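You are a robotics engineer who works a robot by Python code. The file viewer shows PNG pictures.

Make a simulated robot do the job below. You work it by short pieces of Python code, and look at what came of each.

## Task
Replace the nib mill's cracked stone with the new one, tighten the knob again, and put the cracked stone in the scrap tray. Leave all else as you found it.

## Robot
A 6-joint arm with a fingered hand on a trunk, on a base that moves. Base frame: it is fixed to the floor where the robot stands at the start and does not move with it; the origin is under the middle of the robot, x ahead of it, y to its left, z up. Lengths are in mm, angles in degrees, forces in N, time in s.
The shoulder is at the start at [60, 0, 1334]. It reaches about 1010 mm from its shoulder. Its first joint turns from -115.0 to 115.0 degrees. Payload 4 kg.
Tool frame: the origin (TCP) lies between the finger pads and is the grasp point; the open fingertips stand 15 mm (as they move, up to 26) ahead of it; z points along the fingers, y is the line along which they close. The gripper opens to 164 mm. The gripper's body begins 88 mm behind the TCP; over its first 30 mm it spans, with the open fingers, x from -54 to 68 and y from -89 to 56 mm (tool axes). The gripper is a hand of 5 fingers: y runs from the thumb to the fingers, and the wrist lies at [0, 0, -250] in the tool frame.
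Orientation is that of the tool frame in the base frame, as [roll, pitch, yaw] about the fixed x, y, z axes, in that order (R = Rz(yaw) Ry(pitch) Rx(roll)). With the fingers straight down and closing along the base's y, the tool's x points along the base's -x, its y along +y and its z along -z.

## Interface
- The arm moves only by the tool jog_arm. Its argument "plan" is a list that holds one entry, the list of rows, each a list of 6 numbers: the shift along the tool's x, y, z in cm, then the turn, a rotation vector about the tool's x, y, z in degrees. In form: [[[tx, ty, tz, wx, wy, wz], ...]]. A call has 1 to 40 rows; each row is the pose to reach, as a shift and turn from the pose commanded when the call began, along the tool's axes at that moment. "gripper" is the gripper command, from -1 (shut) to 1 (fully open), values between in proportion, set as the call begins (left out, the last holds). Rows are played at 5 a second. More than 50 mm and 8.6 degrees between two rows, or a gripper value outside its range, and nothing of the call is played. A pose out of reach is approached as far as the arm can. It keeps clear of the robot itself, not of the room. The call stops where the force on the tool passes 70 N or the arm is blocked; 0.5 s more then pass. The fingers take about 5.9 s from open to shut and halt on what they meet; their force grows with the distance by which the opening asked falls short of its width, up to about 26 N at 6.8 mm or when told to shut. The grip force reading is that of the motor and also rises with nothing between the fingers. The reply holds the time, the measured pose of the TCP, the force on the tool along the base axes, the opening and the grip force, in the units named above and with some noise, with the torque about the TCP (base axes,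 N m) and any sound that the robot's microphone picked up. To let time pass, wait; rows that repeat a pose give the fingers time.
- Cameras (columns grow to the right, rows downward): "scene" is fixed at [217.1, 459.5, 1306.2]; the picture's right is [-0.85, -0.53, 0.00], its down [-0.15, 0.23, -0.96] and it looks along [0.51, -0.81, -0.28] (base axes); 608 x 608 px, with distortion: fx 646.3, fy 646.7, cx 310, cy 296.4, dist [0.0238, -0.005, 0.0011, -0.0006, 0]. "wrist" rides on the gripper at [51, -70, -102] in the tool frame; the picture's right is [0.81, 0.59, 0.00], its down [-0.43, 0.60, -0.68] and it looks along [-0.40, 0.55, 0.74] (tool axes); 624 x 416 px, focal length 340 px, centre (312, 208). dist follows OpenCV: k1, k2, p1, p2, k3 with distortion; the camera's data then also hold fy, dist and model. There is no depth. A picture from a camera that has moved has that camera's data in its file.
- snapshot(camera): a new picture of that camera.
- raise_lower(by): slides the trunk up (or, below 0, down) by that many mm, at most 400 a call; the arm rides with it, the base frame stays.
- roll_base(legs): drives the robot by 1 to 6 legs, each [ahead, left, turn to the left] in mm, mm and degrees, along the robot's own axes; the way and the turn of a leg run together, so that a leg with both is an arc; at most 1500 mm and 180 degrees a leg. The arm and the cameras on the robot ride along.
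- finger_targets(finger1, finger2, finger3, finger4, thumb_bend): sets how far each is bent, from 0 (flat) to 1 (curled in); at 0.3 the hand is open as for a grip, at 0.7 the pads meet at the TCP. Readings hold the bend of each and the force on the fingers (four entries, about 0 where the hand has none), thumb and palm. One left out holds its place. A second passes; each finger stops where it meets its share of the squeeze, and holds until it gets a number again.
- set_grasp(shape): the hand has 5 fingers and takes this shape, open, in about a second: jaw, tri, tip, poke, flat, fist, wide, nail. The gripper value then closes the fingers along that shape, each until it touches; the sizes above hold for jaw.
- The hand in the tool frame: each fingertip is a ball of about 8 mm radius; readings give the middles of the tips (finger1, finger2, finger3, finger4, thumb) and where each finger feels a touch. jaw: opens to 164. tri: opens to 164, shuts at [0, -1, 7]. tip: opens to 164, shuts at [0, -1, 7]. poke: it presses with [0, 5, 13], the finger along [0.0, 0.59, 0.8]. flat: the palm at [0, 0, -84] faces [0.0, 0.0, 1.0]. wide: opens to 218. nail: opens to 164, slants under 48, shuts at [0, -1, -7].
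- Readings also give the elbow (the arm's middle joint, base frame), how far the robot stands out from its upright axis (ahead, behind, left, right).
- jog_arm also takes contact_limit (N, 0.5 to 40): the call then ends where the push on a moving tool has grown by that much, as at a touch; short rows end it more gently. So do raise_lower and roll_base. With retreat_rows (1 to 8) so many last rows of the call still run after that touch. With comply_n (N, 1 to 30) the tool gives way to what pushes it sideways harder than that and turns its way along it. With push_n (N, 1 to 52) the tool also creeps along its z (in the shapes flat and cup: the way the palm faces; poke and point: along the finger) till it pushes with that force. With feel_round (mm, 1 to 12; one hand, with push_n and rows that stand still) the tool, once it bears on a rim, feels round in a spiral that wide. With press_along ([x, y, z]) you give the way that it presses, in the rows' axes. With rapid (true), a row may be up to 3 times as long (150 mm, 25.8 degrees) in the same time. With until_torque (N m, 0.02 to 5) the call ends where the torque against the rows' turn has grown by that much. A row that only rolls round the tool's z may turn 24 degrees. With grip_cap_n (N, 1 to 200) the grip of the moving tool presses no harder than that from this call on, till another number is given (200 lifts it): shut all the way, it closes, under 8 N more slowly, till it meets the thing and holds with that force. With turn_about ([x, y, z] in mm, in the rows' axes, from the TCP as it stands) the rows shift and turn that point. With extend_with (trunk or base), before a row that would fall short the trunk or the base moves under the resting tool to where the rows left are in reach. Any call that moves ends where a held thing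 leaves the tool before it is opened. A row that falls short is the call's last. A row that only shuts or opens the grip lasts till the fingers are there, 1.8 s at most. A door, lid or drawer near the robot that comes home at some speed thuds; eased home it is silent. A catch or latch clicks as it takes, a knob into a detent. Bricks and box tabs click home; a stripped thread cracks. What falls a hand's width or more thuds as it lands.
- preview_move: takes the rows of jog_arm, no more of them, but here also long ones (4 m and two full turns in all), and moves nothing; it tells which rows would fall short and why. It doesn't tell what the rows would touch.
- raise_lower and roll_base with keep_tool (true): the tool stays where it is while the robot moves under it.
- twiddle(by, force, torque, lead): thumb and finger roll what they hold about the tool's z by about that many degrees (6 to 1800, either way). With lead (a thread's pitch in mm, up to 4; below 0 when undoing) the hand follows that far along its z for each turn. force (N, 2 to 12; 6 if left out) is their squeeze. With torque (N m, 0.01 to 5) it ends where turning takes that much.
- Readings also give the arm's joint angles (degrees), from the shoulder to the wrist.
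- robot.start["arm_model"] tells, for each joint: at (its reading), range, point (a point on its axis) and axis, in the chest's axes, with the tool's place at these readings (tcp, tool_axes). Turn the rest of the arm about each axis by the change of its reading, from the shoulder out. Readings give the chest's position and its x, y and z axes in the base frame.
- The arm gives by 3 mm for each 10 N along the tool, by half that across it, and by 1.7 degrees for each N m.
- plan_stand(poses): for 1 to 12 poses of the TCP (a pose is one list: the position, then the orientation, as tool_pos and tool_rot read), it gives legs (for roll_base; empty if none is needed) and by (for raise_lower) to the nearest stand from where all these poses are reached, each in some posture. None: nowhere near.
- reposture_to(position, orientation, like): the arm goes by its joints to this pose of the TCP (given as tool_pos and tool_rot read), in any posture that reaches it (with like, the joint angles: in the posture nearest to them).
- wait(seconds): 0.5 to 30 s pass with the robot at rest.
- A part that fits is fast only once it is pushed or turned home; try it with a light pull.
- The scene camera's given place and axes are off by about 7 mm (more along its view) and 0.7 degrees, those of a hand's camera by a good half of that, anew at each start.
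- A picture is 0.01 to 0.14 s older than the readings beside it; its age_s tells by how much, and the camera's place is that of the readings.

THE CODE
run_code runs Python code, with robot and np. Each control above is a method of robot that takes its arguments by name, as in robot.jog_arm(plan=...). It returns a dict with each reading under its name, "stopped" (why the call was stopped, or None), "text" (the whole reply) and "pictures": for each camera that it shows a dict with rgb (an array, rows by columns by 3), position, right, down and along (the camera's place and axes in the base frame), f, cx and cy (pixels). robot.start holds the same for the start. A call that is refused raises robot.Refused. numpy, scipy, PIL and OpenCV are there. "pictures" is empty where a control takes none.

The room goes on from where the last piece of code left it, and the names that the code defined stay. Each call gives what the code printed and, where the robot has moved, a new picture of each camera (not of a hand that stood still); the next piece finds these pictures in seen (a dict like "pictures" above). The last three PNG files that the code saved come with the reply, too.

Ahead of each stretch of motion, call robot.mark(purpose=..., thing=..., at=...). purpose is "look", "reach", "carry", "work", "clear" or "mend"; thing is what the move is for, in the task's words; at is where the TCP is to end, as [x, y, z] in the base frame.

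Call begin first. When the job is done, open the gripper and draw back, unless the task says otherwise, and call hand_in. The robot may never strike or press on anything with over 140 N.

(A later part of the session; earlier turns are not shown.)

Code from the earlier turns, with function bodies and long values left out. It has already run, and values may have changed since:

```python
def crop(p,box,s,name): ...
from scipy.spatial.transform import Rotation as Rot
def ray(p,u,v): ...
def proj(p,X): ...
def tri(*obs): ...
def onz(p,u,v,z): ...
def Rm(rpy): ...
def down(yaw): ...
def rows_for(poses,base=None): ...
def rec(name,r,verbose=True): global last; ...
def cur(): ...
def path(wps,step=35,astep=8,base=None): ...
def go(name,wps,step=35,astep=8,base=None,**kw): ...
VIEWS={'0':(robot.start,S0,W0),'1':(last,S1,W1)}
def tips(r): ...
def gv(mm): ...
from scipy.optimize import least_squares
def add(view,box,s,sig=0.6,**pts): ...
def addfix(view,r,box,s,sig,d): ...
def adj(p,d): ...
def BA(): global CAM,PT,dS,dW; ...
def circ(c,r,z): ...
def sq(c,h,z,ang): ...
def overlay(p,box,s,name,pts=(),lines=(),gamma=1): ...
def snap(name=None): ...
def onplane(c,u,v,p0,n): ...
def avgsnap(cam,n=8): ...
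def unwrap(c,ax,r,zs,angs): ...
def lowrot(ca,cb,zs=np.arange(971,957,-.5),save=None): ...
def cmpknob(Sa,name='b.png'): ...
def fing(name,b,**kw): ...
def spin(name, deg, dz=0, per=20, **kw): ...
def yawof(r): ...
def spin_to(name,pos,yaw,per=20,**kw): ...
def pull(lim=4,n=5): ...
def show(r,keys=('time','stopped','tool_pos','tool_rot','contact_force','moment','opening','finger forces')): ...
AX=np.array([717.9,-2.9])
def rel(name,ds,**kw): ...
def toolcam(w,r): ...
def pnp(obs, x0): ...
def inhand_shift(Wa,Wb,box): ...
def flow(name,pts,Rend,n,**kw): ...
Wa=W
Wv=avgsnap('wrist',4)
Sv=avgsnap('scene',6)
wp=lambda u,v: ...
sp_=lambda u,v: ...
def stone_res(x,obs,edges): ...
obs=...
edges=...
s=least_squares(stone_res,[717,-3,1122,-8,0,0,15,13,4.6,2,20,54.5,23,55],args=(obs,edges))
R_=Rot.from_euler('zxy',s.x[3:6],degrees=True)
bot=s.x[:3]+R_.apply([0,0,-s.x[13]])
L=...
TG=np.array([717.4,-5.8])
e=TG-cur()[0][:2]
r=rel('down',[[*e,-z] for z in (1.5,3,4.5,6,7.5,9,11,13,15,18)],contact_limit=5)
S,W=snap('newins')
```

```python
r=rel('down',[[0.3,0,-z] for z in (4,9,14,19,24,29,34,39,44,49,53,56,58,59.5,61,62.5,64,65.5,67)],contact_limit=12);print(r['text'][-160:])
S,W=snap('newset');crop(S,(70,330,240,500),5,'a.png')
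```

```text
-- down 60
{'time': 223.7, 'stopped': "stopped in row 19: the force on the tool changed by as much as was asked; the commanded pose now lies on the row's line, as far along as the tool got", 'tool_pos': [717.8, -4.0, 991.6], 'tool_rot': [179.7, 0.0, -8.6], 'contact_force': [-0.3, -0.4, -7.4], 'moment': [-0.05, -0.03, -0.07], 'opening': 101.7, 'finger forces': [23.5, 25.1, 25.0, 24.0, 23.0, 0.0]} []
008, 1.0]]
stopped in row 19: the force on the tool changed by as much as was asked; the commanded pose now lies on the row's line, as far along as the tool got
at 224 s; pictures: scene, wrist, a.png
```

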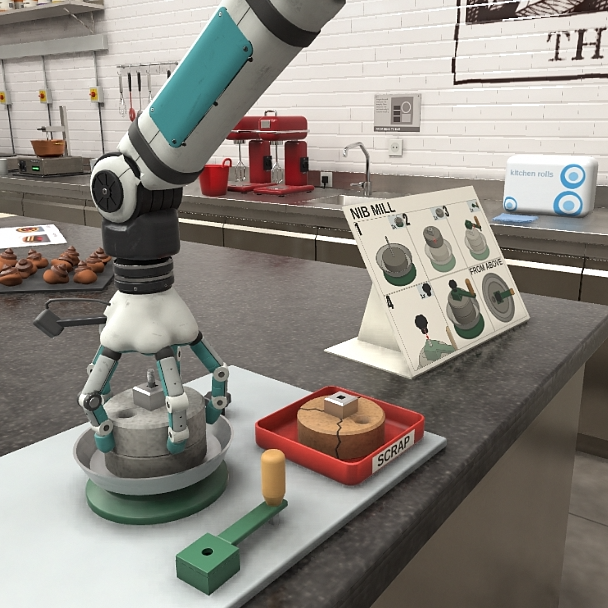

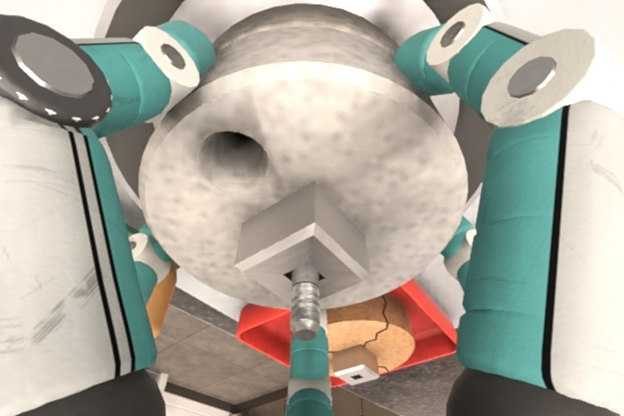

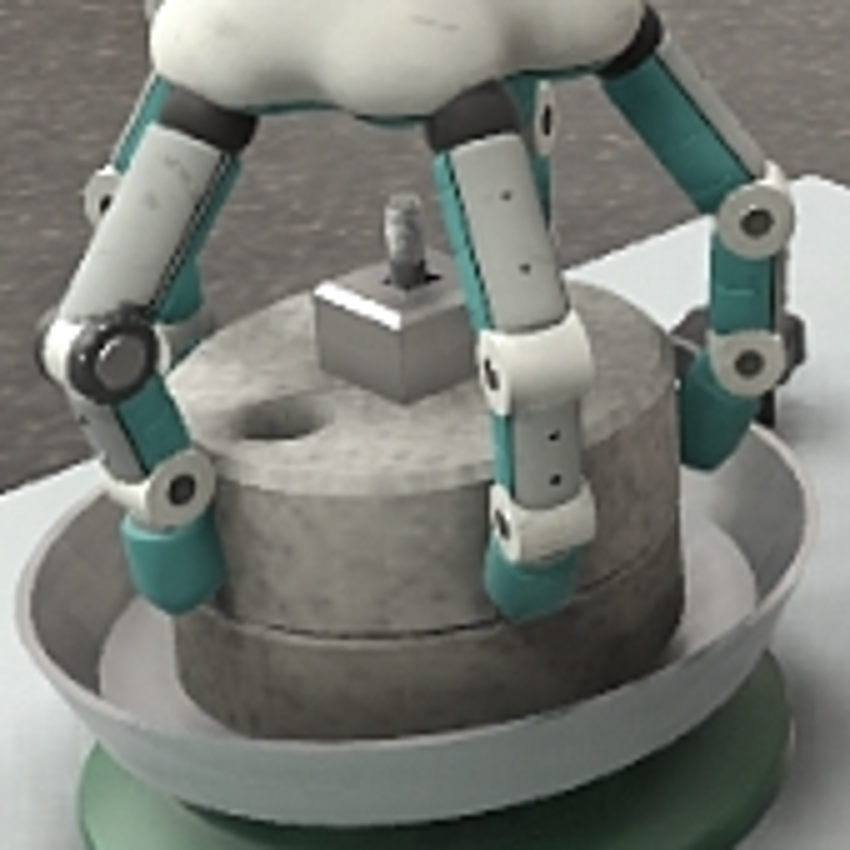

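```python
Wc=adj(VIEWS['crankleft'][2],dW)
cw=dict(C=(427,66),A=(201,228),D=(571,290),B=(365,423),O=(389,261));cs=dict(C=(130,630),A=(290,717),B=(445,592),D=(287,513),O=(287,608))
CR={k:tri((Wc,200+cw[k][0]/4,30+cw[k][1]/4),(CAM['S'],150+cs[k][0]/5,430+cs[k][1]/5)) for k in cw};print(CR)
CRw={k:onz(Wc,200+cw[k][0]/4,30+cw[k][1]/4,933.3) for k in cw};print(CRw)
v=CRw['C']+CRw['D']-CRw['A']-CRw['B'];CY=np.degrees(np.arctan2(v[1],v[0]));v=CRw['C']+CRw['A']-CRw['D']-CRw['B'];CY2=np.degrees(np.arctan2(v[1],v[0]))-90;print(CY,CY2)
CY=(CY+CY2)/2
CG=CRw['O'][:2]+6*down(CY).apply([0,1,0])[:2];print(CG)
robot.mark(purpose='clear',thing='new stone',at=[718,-4,1075])
r=rel('open',[[0,0,-1.5]]*4,gripper=gv(124))
r=flow('up',[[718,-3.5,1030],[716,-2,1078]],down(-8.5),6)
S,W=snap('newleft');overlay(W,(200,40,420,220),5,'a.png',lines=[circ(AX,54.5,1006),circ(AX,3,1047.5),sq(AX,14.8,1026.5,-8.5)])
robot.mark(purpose='reach',thing='crank',at=[*CG,929])
r=flow('tocrank',[[660,35,1085],[595,70,1055],[*CG,1000]],down(CY),12,gripper=gv(66))
S,W=snap('overcrank2');overlay(W,(200,40,460,300),4,'b.png',lines=[sq(CRw['O'],19.5,933.3,CY)])
overlay(avgsnap('scene',6),(90,350,220,480),7,'c.png',lines=[circ(AX,54.5,1006),circ(AX,3,1047.5),sq(AX,14.8,1026.5,-8.5)])
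```

```text
{'C': (array([593.7, 101.2, 934. ]), [0.4, 0.4]), 'A': (array([554.1, 104.9, 934.8]), [0.7, 0.7]), 'D': (array([590.1,  63.4, 935.4]), [0.7, 0.7]), 'B': (array([551.2,  66. , 935.1]), [0.7, 0.7]), 'O': (array([572.2,  84.2, 935.7]), [0.6, 0.6])}
{'C': array([593.7, 101.3, 933.3]), 'A': array([553.9, 105.2, 933.3]), 'D': array([590. ,  63.1, 933.3]), 'B': array([550.9,  66. , 933.3]), 'O': array([571.8,  84. , 933.3])}
-4.925867143009206 -4.94737953072908
[571.2836774   78.02225703]
-- open 61
{'time': 224.9, 'stopped': None, 'tool_pos': [718.0, -3.4, 990.8], 'tool_rot': [179.8, 0.0, -8.5], 'contact_force': [-0.1, -0.2, -0.3], 'moment': [-0.02, -0.02, -0.01], 'opening': 118.8, 'finger forces': [0.0, 0.2, 0.0, 0.1, 0.0, 0.0]} []
-- up 62
{'time': 226.6, 'stopped': None, 'tool_pos': [716.4, -3.3, 1077.4], 'tool_rot': [-179.9, 0.2, -8.5], 'contact_force': [0.5, -0.6, -0.7], 'moment': [-0.01, -0.03, 0.02], 'opening': 123.2, 'finger forces': [0.1, 0.1, 0.0, 0.0, 0.0, 0.1]} []
-- tocrank 63
{'time': 229.6, 'stopped': None, 'tool_pos': [570.7, 78.4, 1000.5], 'tool_rot': [180.0, -0.3, -5.0], 'contact_force': [0.3, 0.3, 0.2], 'moment': [0.02, 0.02, -0.01], 'opening': 64.9, 'finger forces': [0.0, 0.1, 0.0, 0.1, 0.0, 0.0]} []
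at 230 s; pictures: scene, wrist, a.png, b.png, c.png
```

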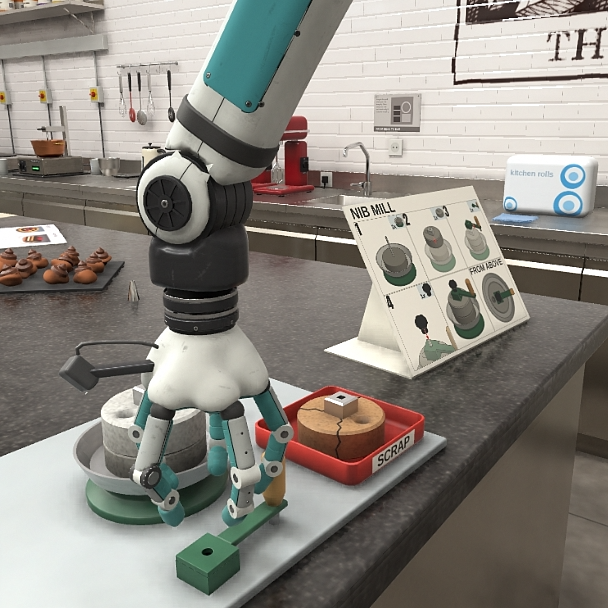

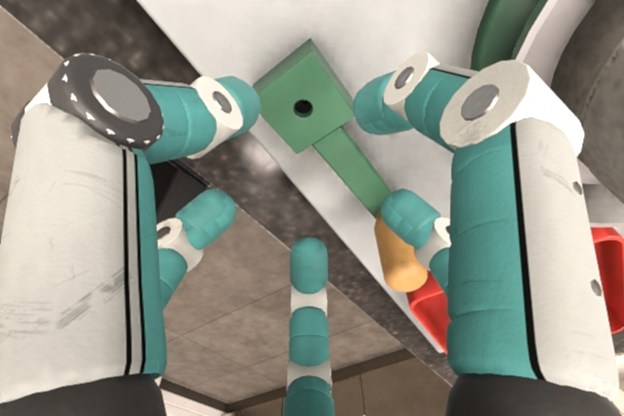

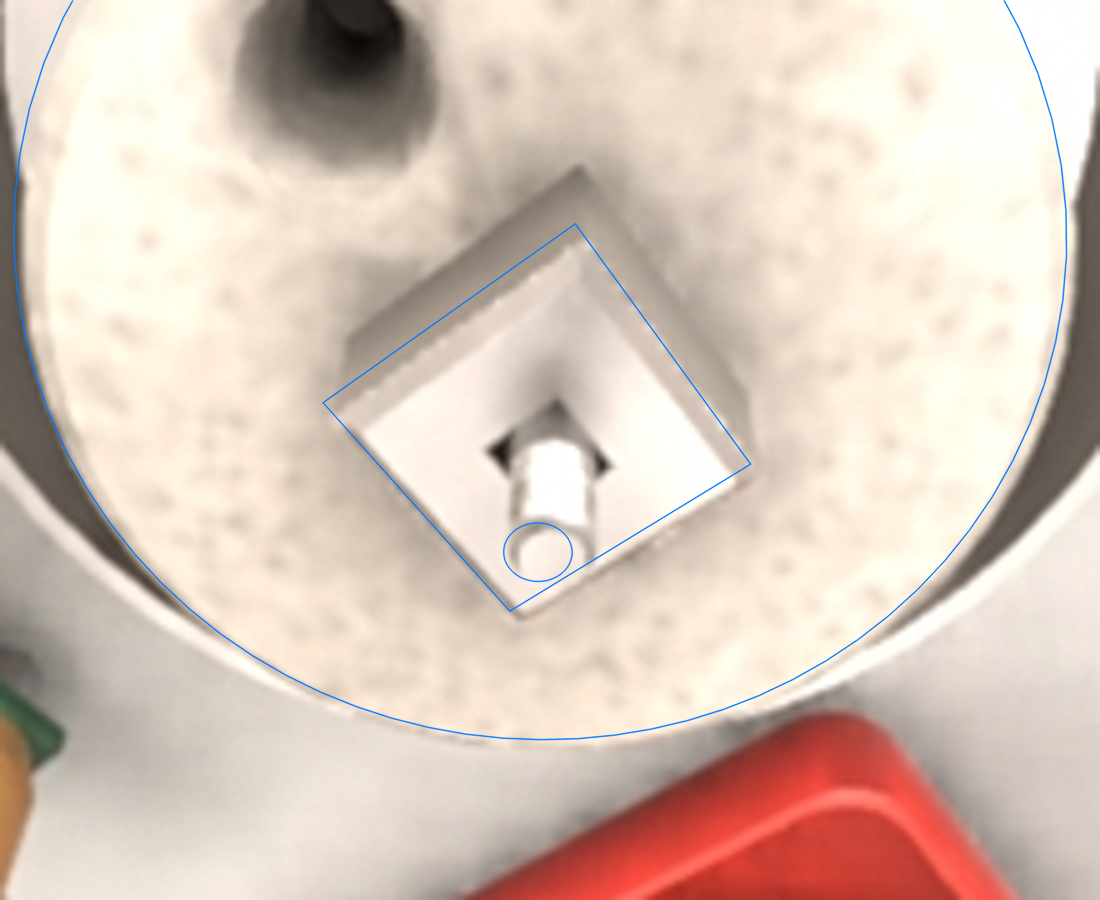

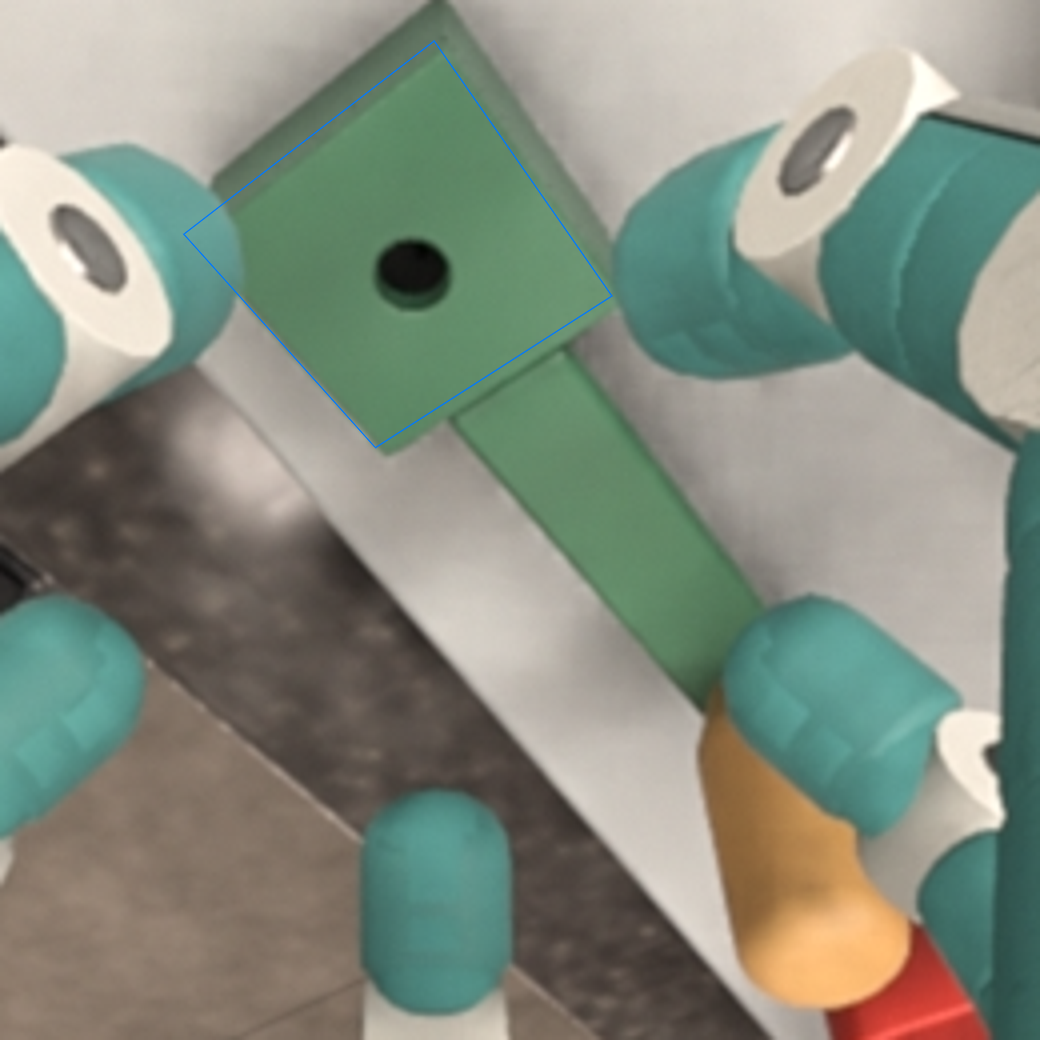

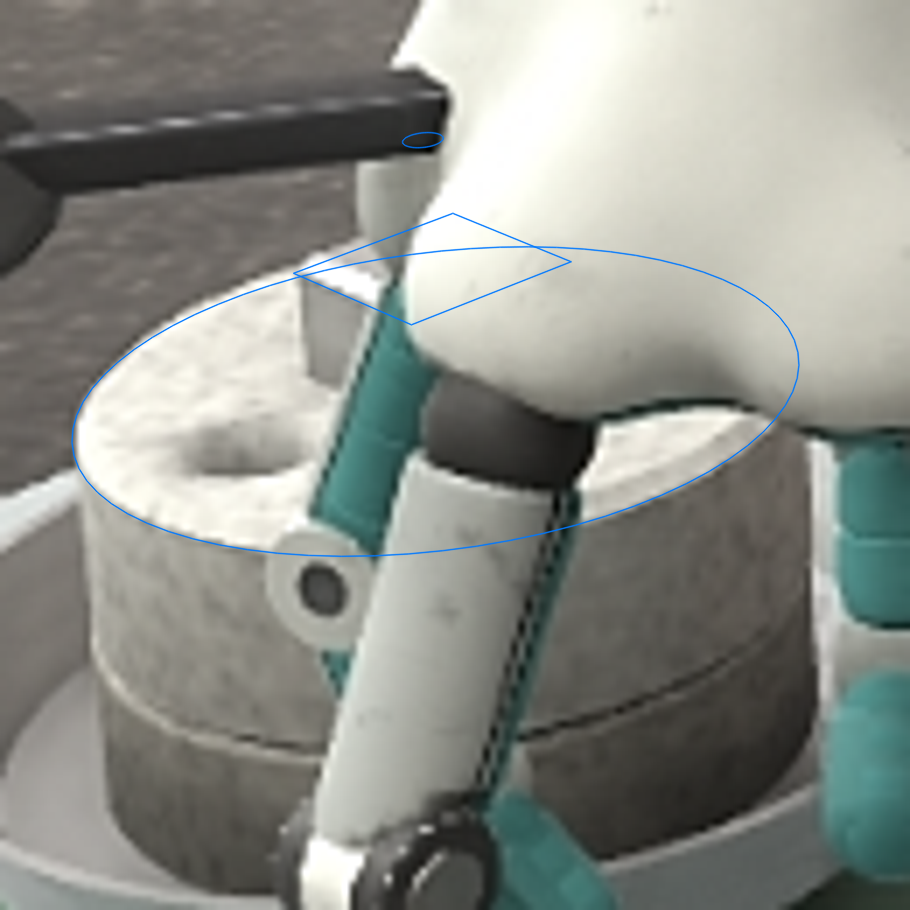

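```python
O=onz(W,200+413/4,40+274/4,933.5);print(O)
CG=(O[:2]*2+CRw['O'][:2])/3+6*down(CY).apply([0,1,0])[:2];print(CG)
r=flow('atcrank',[[*CG,965],[*CG,929.5]],down(CY),9,gripper=gv(60))
r=rec('grip',robot.jog_arm(plan=[[[0]*6]*8],gripper=-1));print(r['text'])
S,W=snap('crankgrip2');crop(W,(200,60,460,330),4,'b.png');crop(S,(110,430,330,608),4.5,'a.png')
```

```text
[572.2  82.2 933.5]
[571.55034406  76.82225703]
-- atcrank 64
{'time': 231.8, 'stopped': None, 'tool_pos': [571.6, 75.8, 929.9], 'tool_rot': [-179.5, 0.1, -4.9], 'contact_force': [0.5, -0.8, -0.4], 'moment': [0.0, -0.02, 0.02], 'opening': 59.2, 'finger forces': [0.0, 0.0, 0.0, 0.1, 0.0, 0.0]} []
-- grip 65
{'time': 234.8, 'stopped': None, 'tool_pos': [571.4, 75.7, 928.2], 'tool_rot': [-179.4, 0.1, -4.9], 'contact_force': [-0.6, 0.3, -0.1], 'moment': [0.15, 0.0, 0.01], 'opening': 42.8, 'finger forces': [24.6, 22.3, 22.5, 24.9, 25.9, 0.0]} []
time: 234.8
tool_pos: [571.4, 75.7, 928.2]
tool_rot: [-179.4, 0.1, -4.9]
contact_force: [-0.6, 0.3, -0.1]
mean force: [-0.01, -0.01, 0.17]
moment: [0.15, 0.0, 0.01]
opening: 42.8
grip_force: 26.2
shape: jaw
bend: [0.62, 0.64, 0.64, 0.62, 0.58]
finger forces: [24.6, 22.3, 22.5, 24.9, 25.9, 0.0]
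fingertips: [[24.4, -6.2, 6.3], [13.2, 16.7, 4.3], [-12.1, 18.0, 6.0], [-24.5, -7.3, 5.4], [0.2, -32.1, 5.7]]
touch: [[19.8, -7.1, 5.7], [12.0, 15.0, 4.4], [-11.5, 15.0, 4.5], [-20.4, -7.1, 6.1], [0.1, -27.0, 5.5]]
joint angles: [-8.1, 51.2, 0.0, 102.4, 1.3, 26.3, 101.8]
elbow: [354.0, 42.4, 1525.2]
joints allow a turn about the tool's z of: [70.0, -270.0]
trunk travel left (down, up): [-862.0, 128.0]
robot x, y, heading: [0.4, -5.8, 0.1]
stands out: [651.0, 308.0, 308.0, 308.0]
chest position: [0.9, 2.0, 1333.6]
chest axes: [[1.0, 0.0, -0.002], [0.0, 1.0, -0.0012], [0.002, 0.0012, 1.0]]
at 235 s; pictures: scene, wrist, b.png, a.png
```

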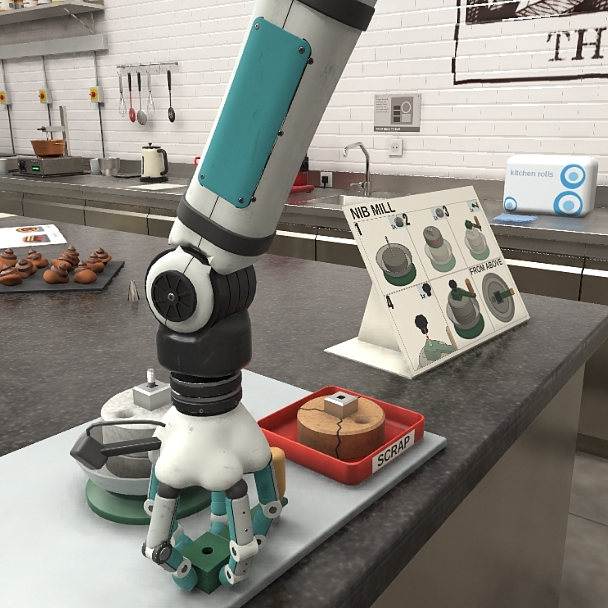

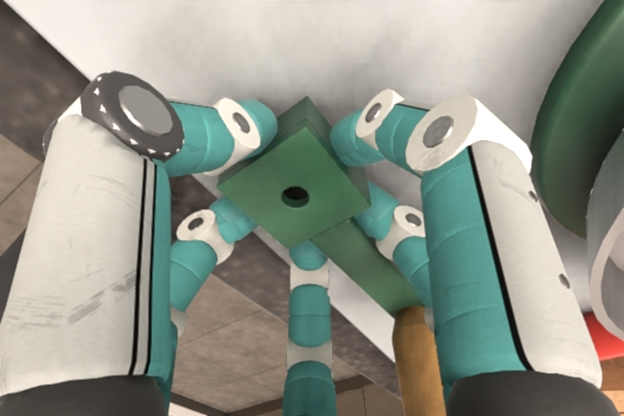

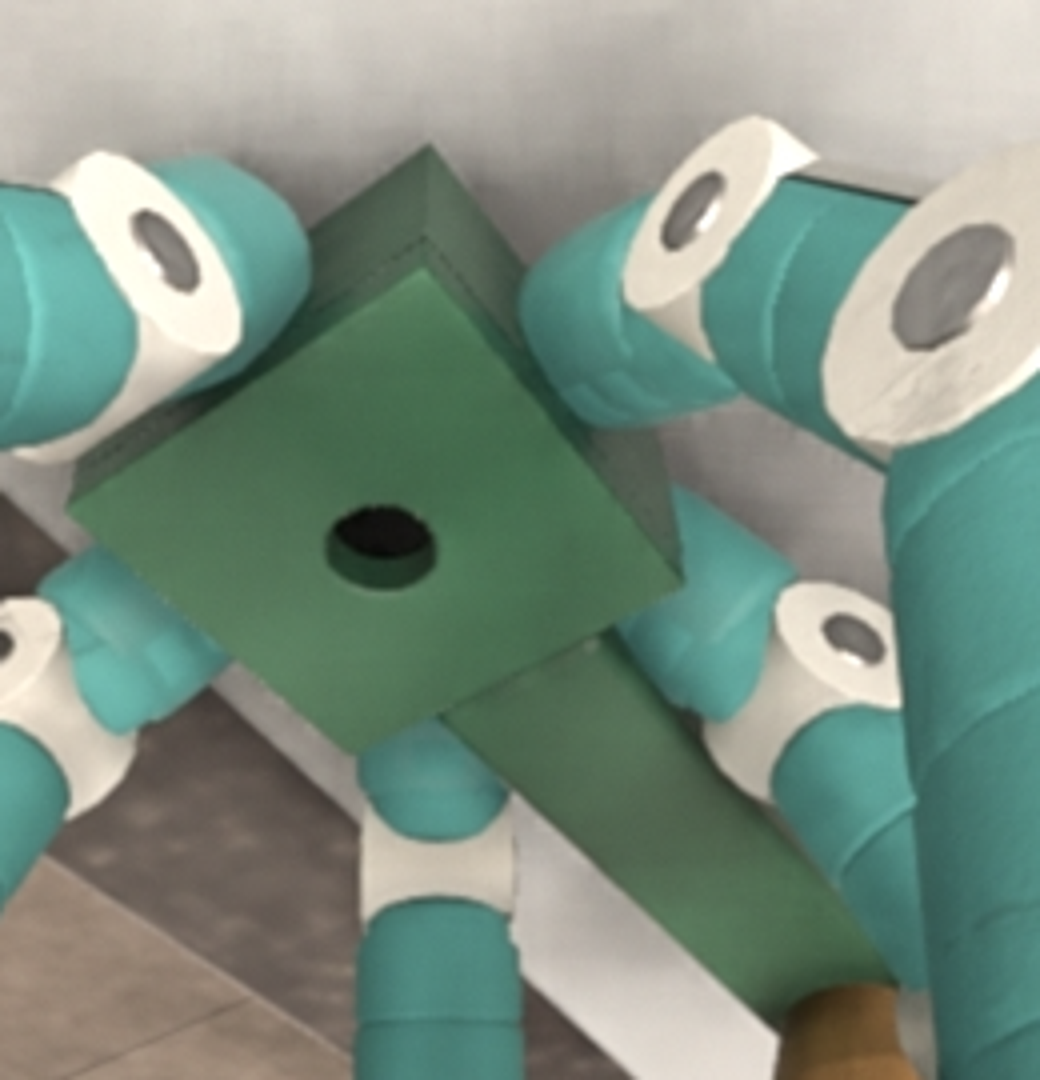

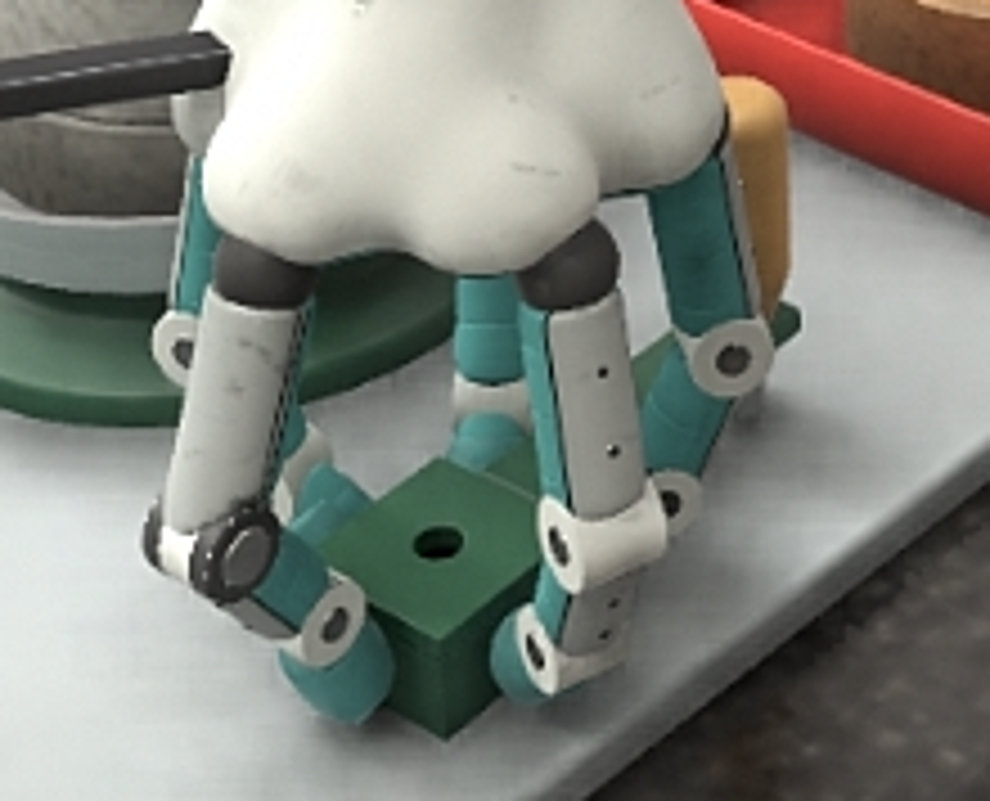

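```python
Wa=W;Sboss=avgsnap('scene',6)
robot.mark(purpose='carry',thing='crank',at=[717,-11,1027])
r=flow('crankover',[[571.5,75.5,975],[590,66,1045],[660,24,1080],[717.1,-11.0,1076]],down(-8.5),18)
S,W=snap('crankover');print(inhand_shift(Wa,W,(250,140,350,230)))
Wv=avgsnap('wrist',4);Sv=avgsnap('scene',6)
crop(Wv,(200,40,460,330),4,'a.png');crop(Sv,(90,290,240,430),7,'b.png');crop(Sboss,(120,355,190,425),12,'c.png')
```

```text
-- crankover 66
{'time': 238.8, 'stopped': None, 'tool_pos': [718.0, -8.8, 1077.7], 'tool_rot': [179.5, 0.0, -8.2], 'contact_force': [-0.1, 0.2, -1.8], 'moment': [0.1, 0.0, 0.01], 'opening': 42.7, 'finger forces': [26.0, 20.6, 21.1, 26.4, 27.6, 0.0]} []
(array([-13.2 ,   9.44], dtype=float32), 0.132)
at 239 s; pictures: scene, wrist, a.png, b.png, c.png
```

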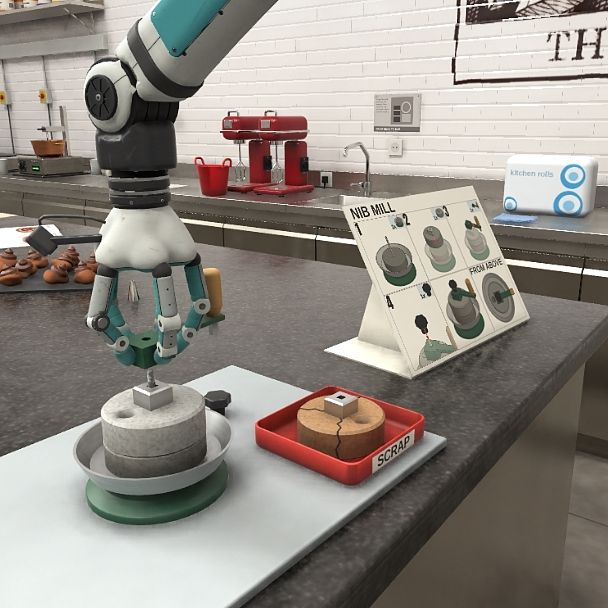

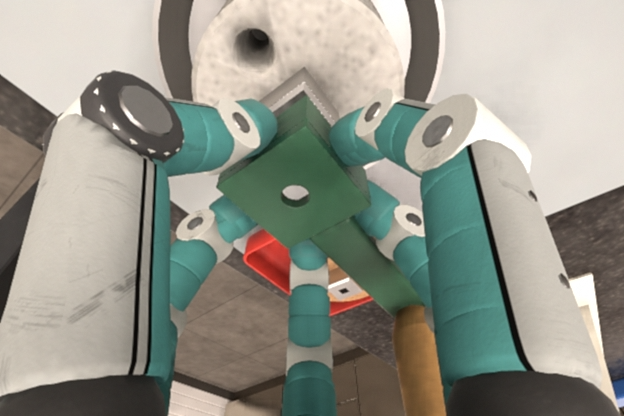

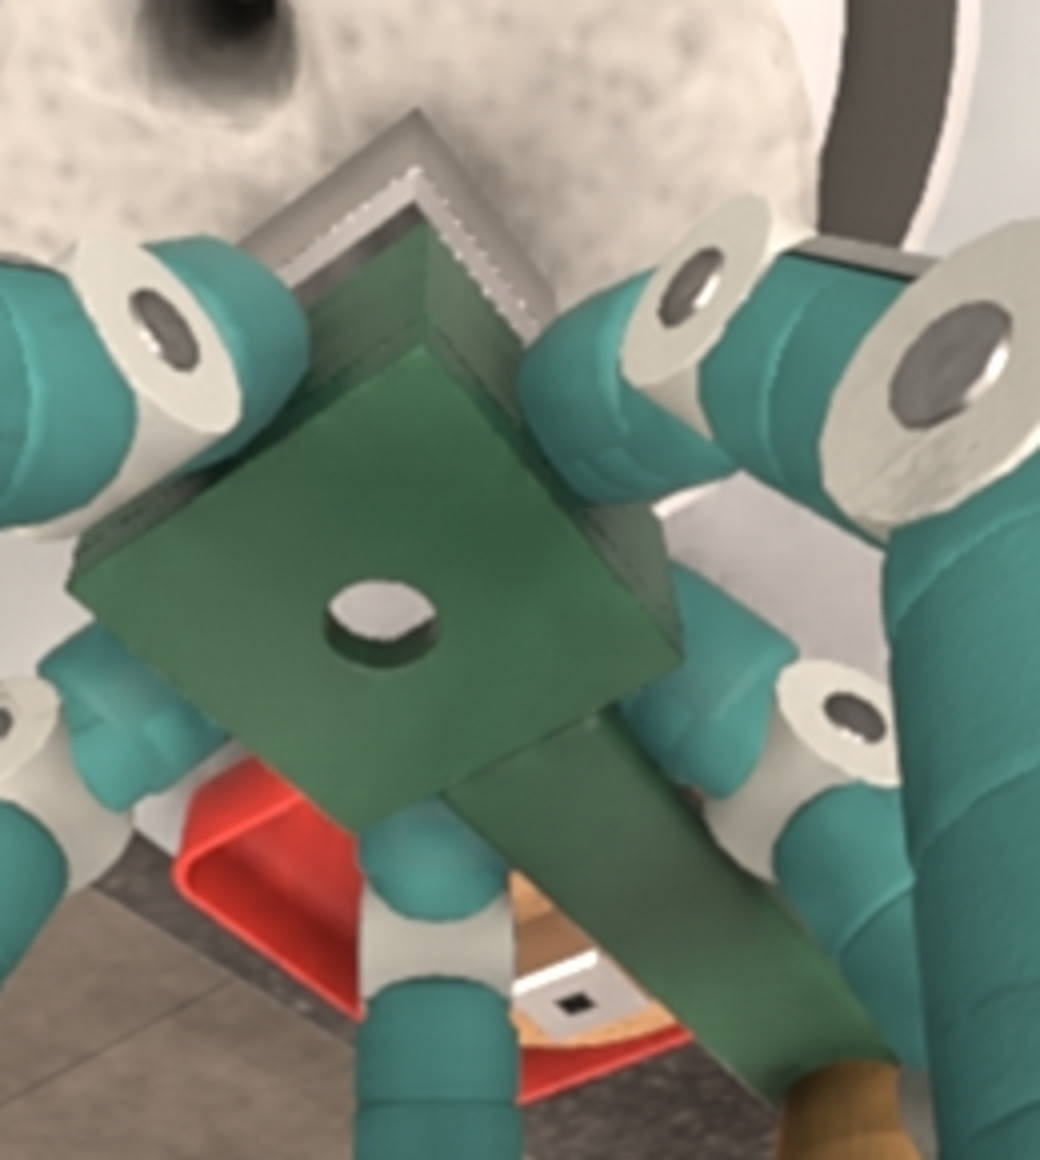

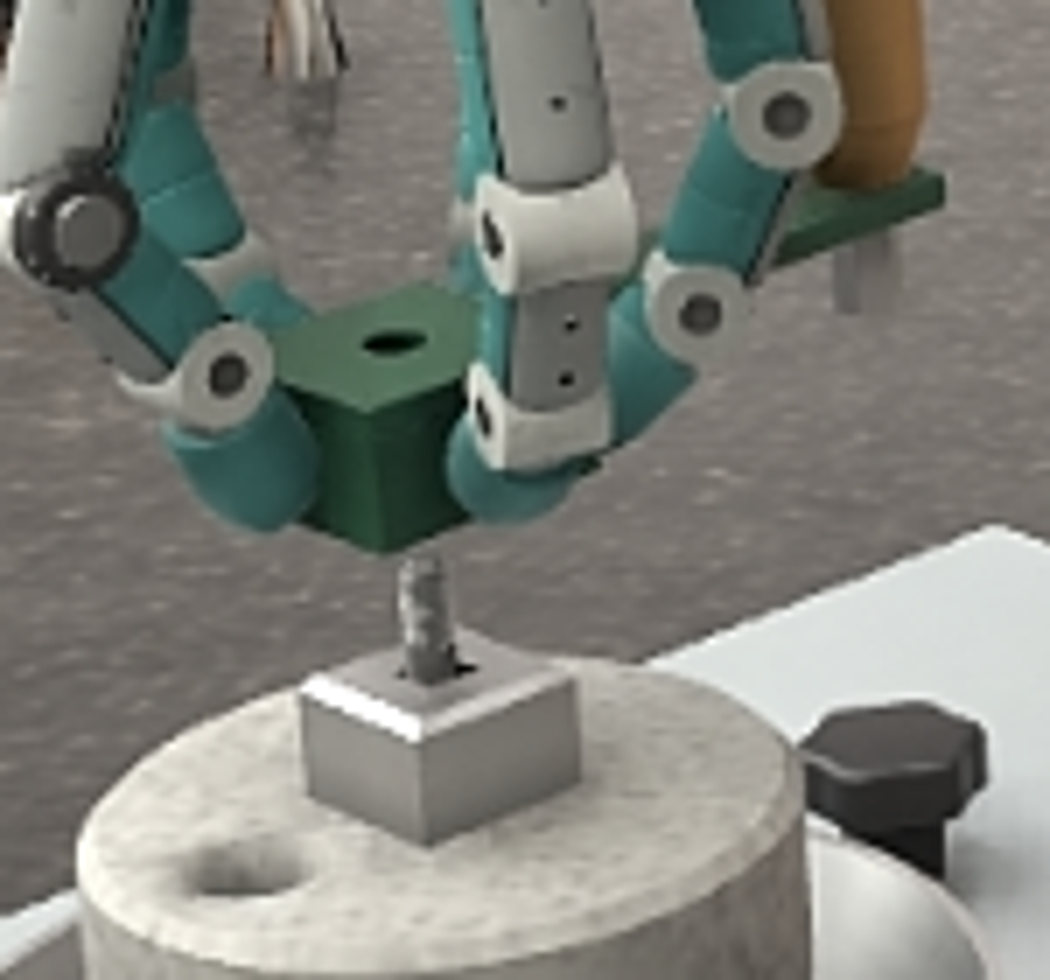

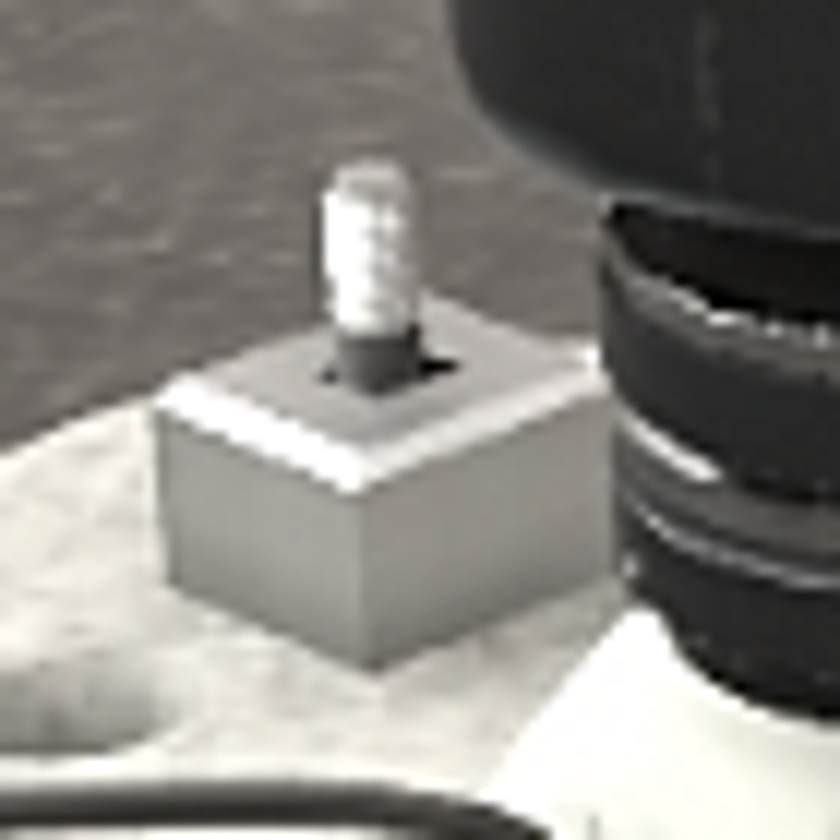

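```python
wp=lambda u,v:(200+u/4,40+v/4);sp_=lambda u,v:(90+u/7,290+v/7)
h=19.4
MH=dict(C=(h,h,0),A=(-h,h,0),D=(h,-h,0),B=(-h,-h,0),Cb=(h,h,-22),Ab=(-h,h,-22),O=(0,0,0),E=(-9.3,-103.5,0))
ob=[(Wv,MH[k],*wp(*uv)) for k,uv in dict(C=(421,343),A=(66,586),D=(683,659),B=(355,835),Cb=(428,221),O=(381,626)).items()]
ob+=[(Sv,MH[k],*sp_(*uv)) for k,uv in dict(O=(394,342),A=(372,414),Ab=(385,556),D=(420,283),E=(944,176)).items()]
xh,e=pnp(ob,[718,-3,1082,0,0,-8]);print('hub',xh.round(2),e)
b=14.8;t=12.8
MB=dict(Cc=(b,b,-2),Ac=(-b,b,-2),Bc=(-b,-b,-2),Dc=(b,-b,-2),Ct=(t,t,0),Cb=(b,b,-19.6),Ab=(-b,b,-19.6),Bb=(-b,-b,-19.6),Db=(b,-b,-19.6),sp=(0,0,19.7))
ob=[(Wv,MB[k],*wp(*uv)) for k,uv in dict(Cb=(418,107),Cc=(415,167),Ct=(414,202),Db=(552,291)).items()]
ob+=[(Sv,MB[k],*sp_(*uv)) for k,uv in dict(Cc=(299,690),Ac=(419,742),Bc=(577,678),Cb=(309,795),Ab=(428,848),Bb=(582,779)).items()]
xb,e=pnp(ob,[718,-3,1028,0,0,-8]);print('boss',xb.round(2),e)
Wn=adj(VIEWS['newleft'][2],dW)
print('spindle',tri((Wn,200+549/5,40+556/5),(Sboss,120+369/12,355+172/12)))
Q=np.array([onz(Wn,200+u/5,40+v/5,1026) for u,v in [(584,233),(333,409),(758,475)]]);print(Q,np.degrees(np.arctan2(*(Q[0]-Q[1])[1::-1])),np.degrees(np.arctan2(*(Q[0]-Q[2])[1::-1]))-90)
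```

```text
hub [ 7.18500e+02 -9.70000e-01  1.08235e+03 -1.88000e+00  2.50000e-01
 -7.43000e+00] 0.8704421875912942
boss [ 7.16690e+02 -2.74000e+00  1.02931e+03  3.00000e-01  4.10000e-01
 -7.69000e+00] 0.5599446468854694
spindle (array([ 718.4,   -3.9, 1047.7]), [0.1, 0.1])
[[ 734.6    8.2 1026. ]
 [ 705.4   12.6 1026. ]
 [ 729.9  -21.5 1026. ]] -8.56914187983763 -8.992438432749012
at 239 s; pictures: none, as the robot has not moved
```

```python
def relR(name,ds,rv,nrot,**kw):
    R=cur()[1];w=R.inv().apply(np.array(rv,float))
    rows=[[*(R.inv().apply(d)/10).tolist(),*(w*min(1,(i+1)/nrot)).tolist()] for i,d in enumerate(np.array(ds,float))]
    return rec(name,robot.jog_arm(plan=[rows],**kw))
p0,R0=cur();HUBT=R0.inv().apply(xh[:3]-p0);HUBR=R0.inv()*Rot.from_rotvec(xh[3:],degrees=True)
r=relR('down',[[-1.4,-2.0,-z] for z in (4,10,16,21,25)],[1.7,-0.1,-0.6],3)
S,W=snap('crankover2');Wv=avgsnap('wrist',4);Sv=avgsnap('scene',6)
p,R=cur();hub=p+R.apply(HUBT);print(hub,(R*HUBR).as_rotvec(degrees=True))
L=[sq(xb,14.8,1026.5,-8),sq(xb,14.8,1009,-8),hub+(R*HUBR).apply(sq((0,0),19.4,0,0)),hub+(R*HUBR).apply(sq((0,0),19.4,-22,0)),circ(xb,54.4,1006)]
overlay(Wv,(170,0,440,290),4,'a.png',lines=L);overlay(Sv,(90,300,240,440),7,'b.png',lines=L)
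```

```text
-- down 67
{'time': 240.3, 'stopped': None, 'tool_pos': [715.1, -11.0, 1051.9], 'tool_rot': [-178.6, 0.3, -8.9], 'contact_force': [-0.2, -0.4, -2.1], 'moment': [0.11, -0.03, 0.01], 'opening': 42.7, 'finger forces': [26.3, 20.1, 20.6, 26.4, 27.6, 0.0]} []
[ 715.69827257   -3.33456605 1056.80861528] [ 0.04516396  0.398007   -8.1276126 ]
at 240 s; pictures: scene, wrist, a.png, b.png
```

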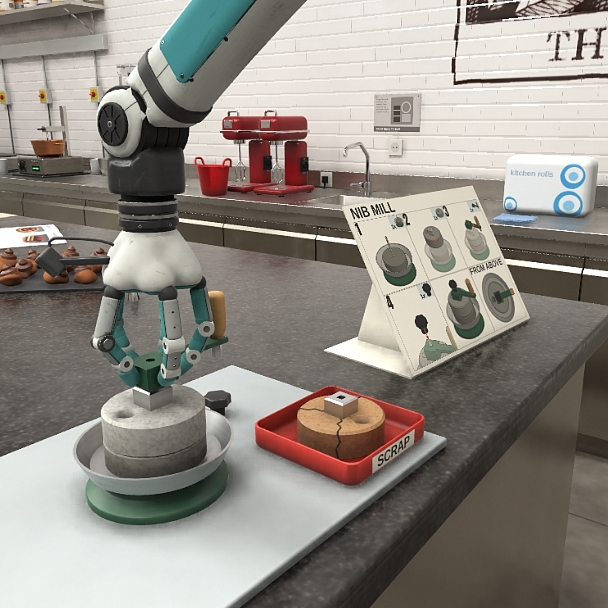

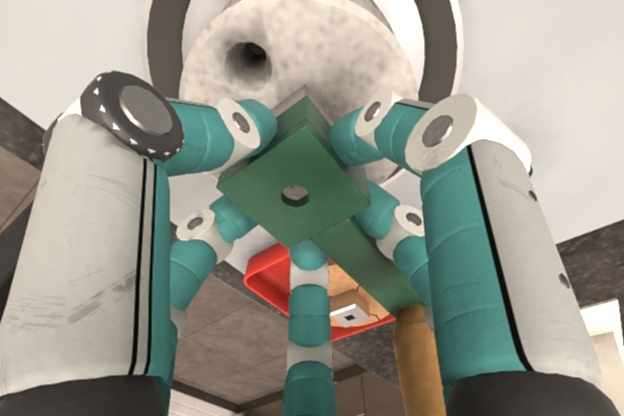

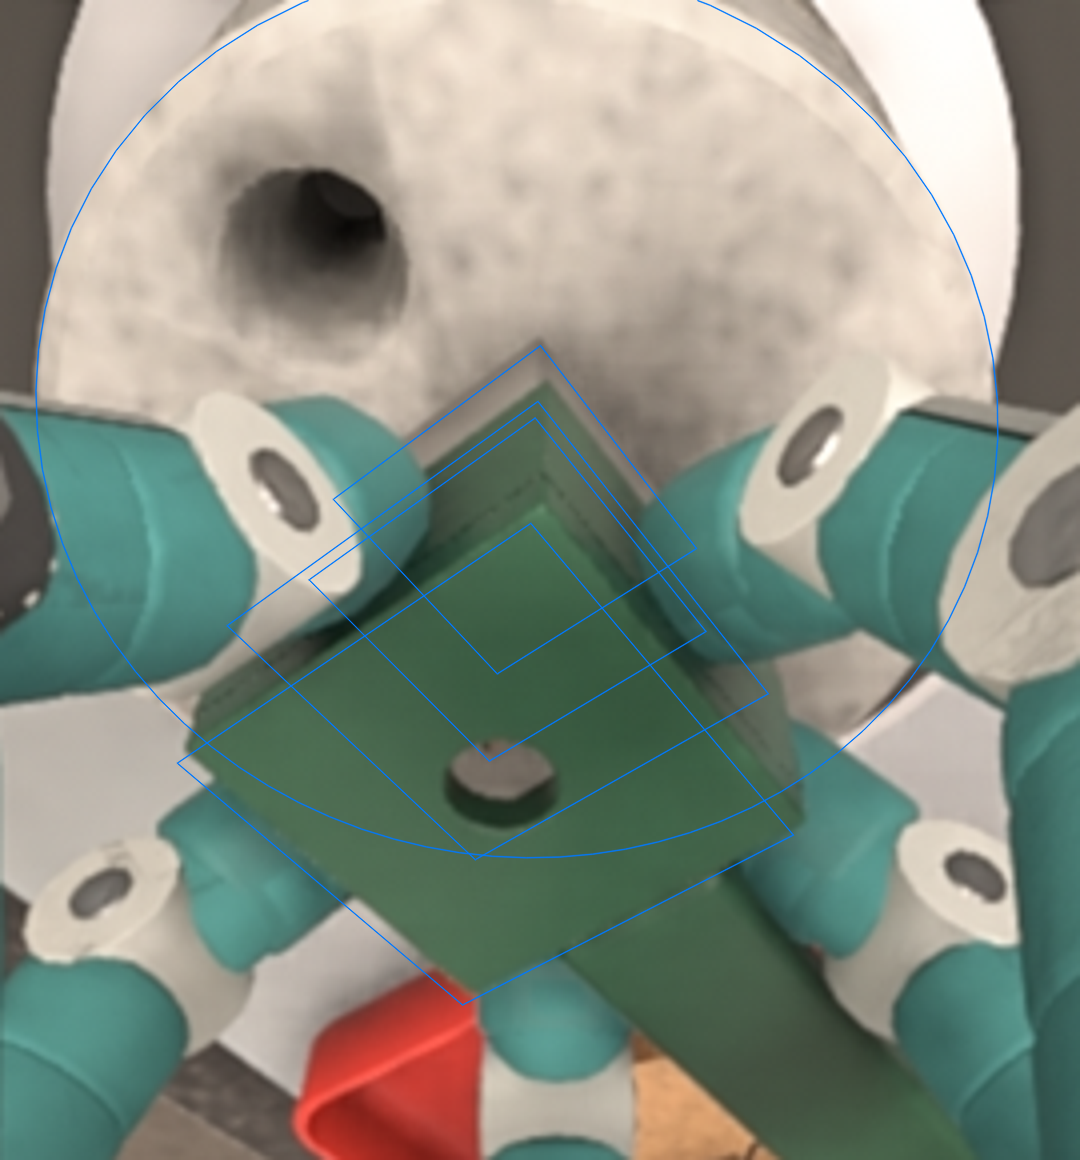

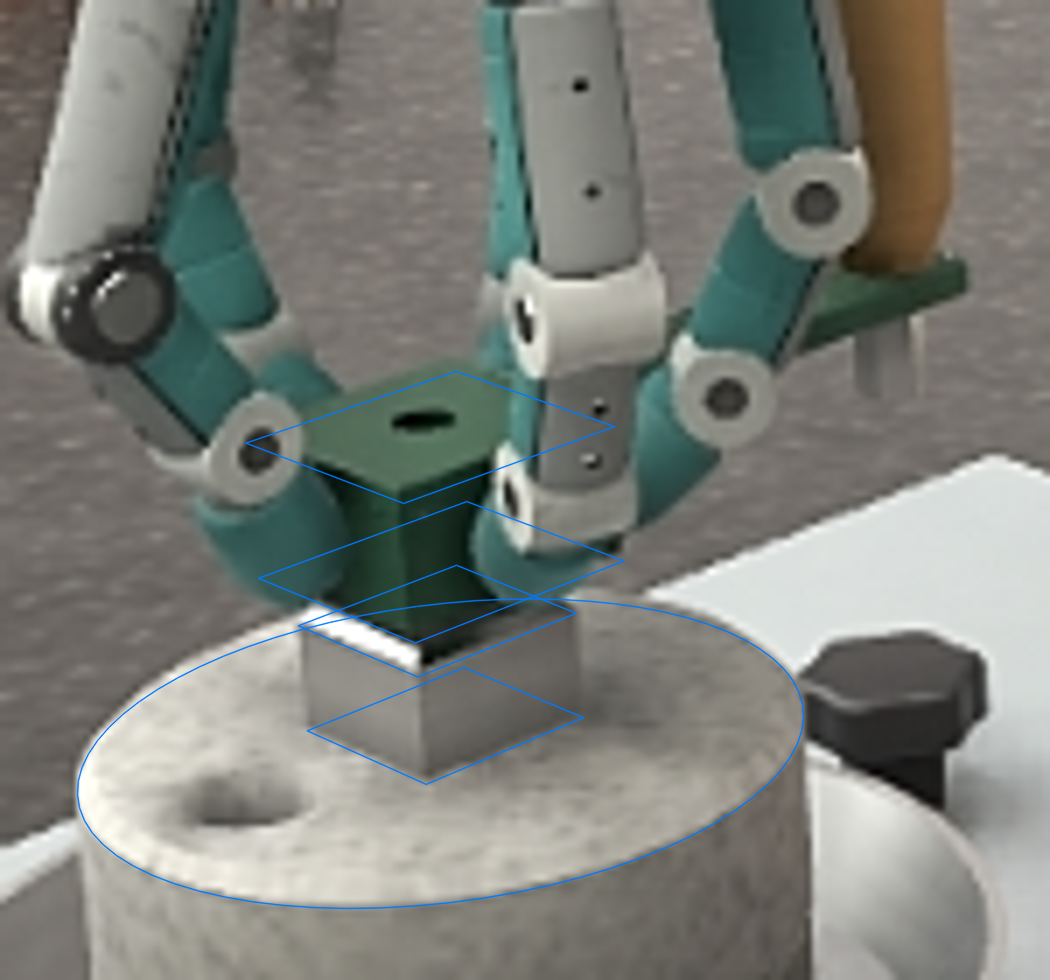

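```python
def hubfit(Wv,Sv,sc,box):
    ob=[(Wv,MH[k],200+u/4,40+v/4) for k,(u,v) in dict(C=(421,343),A=(66,586),D=(683,659),B=(355,835),Cb=(428,221),O=(381,626)).items()]
    ob+=[(Sv,MH[k],box[0]+u/7,box[1]+v/7) for k,(u,v) in sc.items()]
    return pnp(ob,[718,-3,1060,0,0,-8])
xh,e=hubfit(Wv,Sv,dict(O=(423,420),A=(400,491),Ab=(411,632),D=(450,360),E=(966,265)),(90,300));print(xh.round(2),e)
ob=[(Wv,MB['Cb'],170+540/4,338/4)]
ob+=[(Sv,MB[k],*sp_(*uv)) for k,uv in dict(Cc=(299,690),Ac=(419,742),Bc=(577,678),Cb=(309,795),Ab=(428,848),Bb=(582,779)).items()]
f=lambda x:np.concatenate([proj(c,x[:3]+Rot.from_euler('z',-8.3,degrees=True).apply(m))[0]-(u,v) for c,m,u,v in ob])
print(least_squares(f,[717,-3,1028]).x)
def toolpose_from_cam(w):
    r0,w0=VIEWS['3'][0],VIEWS['3'][2]
    M0=np.stack([w0[k] for k in ('right','down','along')],1);M=np.stack([w[k] for k in ('right','down','along')],1)
    D=Rot.from_matrix(M@M0.T);R=D*Rm(r0['tool_rot'])
    return (w['position']+D.apply(np.array(r0['tool_pos'])-w0['position'])).round(1),R.as_euler('xyz',degrees=True).round(1)
for k in ('newover','newleft','crankover','crankover2'): print(k,toolpose_from_cam(VIEWS[k][2]),VIEWS[k][0]['tool_pos'],VIEWS[k][0]['tool_rot'])
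print(toolpose_from_cam(robot.snapshot(camera='wrist')['pictures']['wrist']))
```

```text
[ 7.17640e+02 -2.85000e+00  1.05703e+03  1.00000e-02  4.00000e-01
 -7.84000e+00] 1.6584136157226226
[ 716.95276601   -2.51719042 1029.14833408]
newover (array([ 717.5,   -5. , 1087.4]), array([ 1.797e+02,  1.000e-01, -8.300e+00])) [717.2, -5.5, 1086.5] [179.8, 0.0, -8.5]
newleft (array([ 716.1,   -5.3, 1079.6]), array([-179.9,    0.3,   -8.2])) [716.4, -3.3, 1077.4] [-179.9, 0.2, -8.5]
crankover (array([ 716.9,   -8.9, 1079.1]), array([179.5,   0.2,  -8.2])) [718.0, -8.8, 1077.7] [179.5, 0.0, -8.2]
crankover2 (array([ 715.5,  -11. , 1052.6]), array([-178.6,    0.4,   -8.7])) [715.1, -11.0, 1051.9] [-178.6, 0.3, -8.9]
(array([ 715.5,  -11. , 1052.6]), array([-178.6,    0.4,   -8.7]))
at 240 s; pictures: none, as the robot has not moved
```

```python
r=rel('down',[[-.3,.1,-z] for z in (1.5,3,4.5,6,7.5,9,11,13.5,16,18.5,20.5,22,23.5,25,26.5,28)],contact_limit=7)
S,W=snap('crankon');Wv=avgsnap('wrist',4);Sv=avgsnap('scene',6)
L=[sq(AX,19.4,1033.4,-8.3),sq(AX,19.4,1012,-8.3)]
overlay(Wv,(170,0,440,290),4,'a.png');overlay(Sv,(90,300,240,440),7,'b.png',lines=L)
```

```text
-- down 68
{'time': 244.3, 'stopped': "stopped in row 16: the force on the tool changed by as much as was asked; the commanded pose now lies on the row's line, as far along as the tool got", 'tool_pos': [715.9, -10.8, 1028.1], 'tool_rot': [-178.6, 0.2, -8.9], 'contact_force': [0.4, 0.5, -0.2], 'moment': [0.09, -0.05, 0.03], 'opening': 42.8, 'finger forces': [27.7, 18.8, 19.8, 27.4, 29.4, 0.1]} []
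at 244 s; pictures: scene, wrist, a.png, b.png
```

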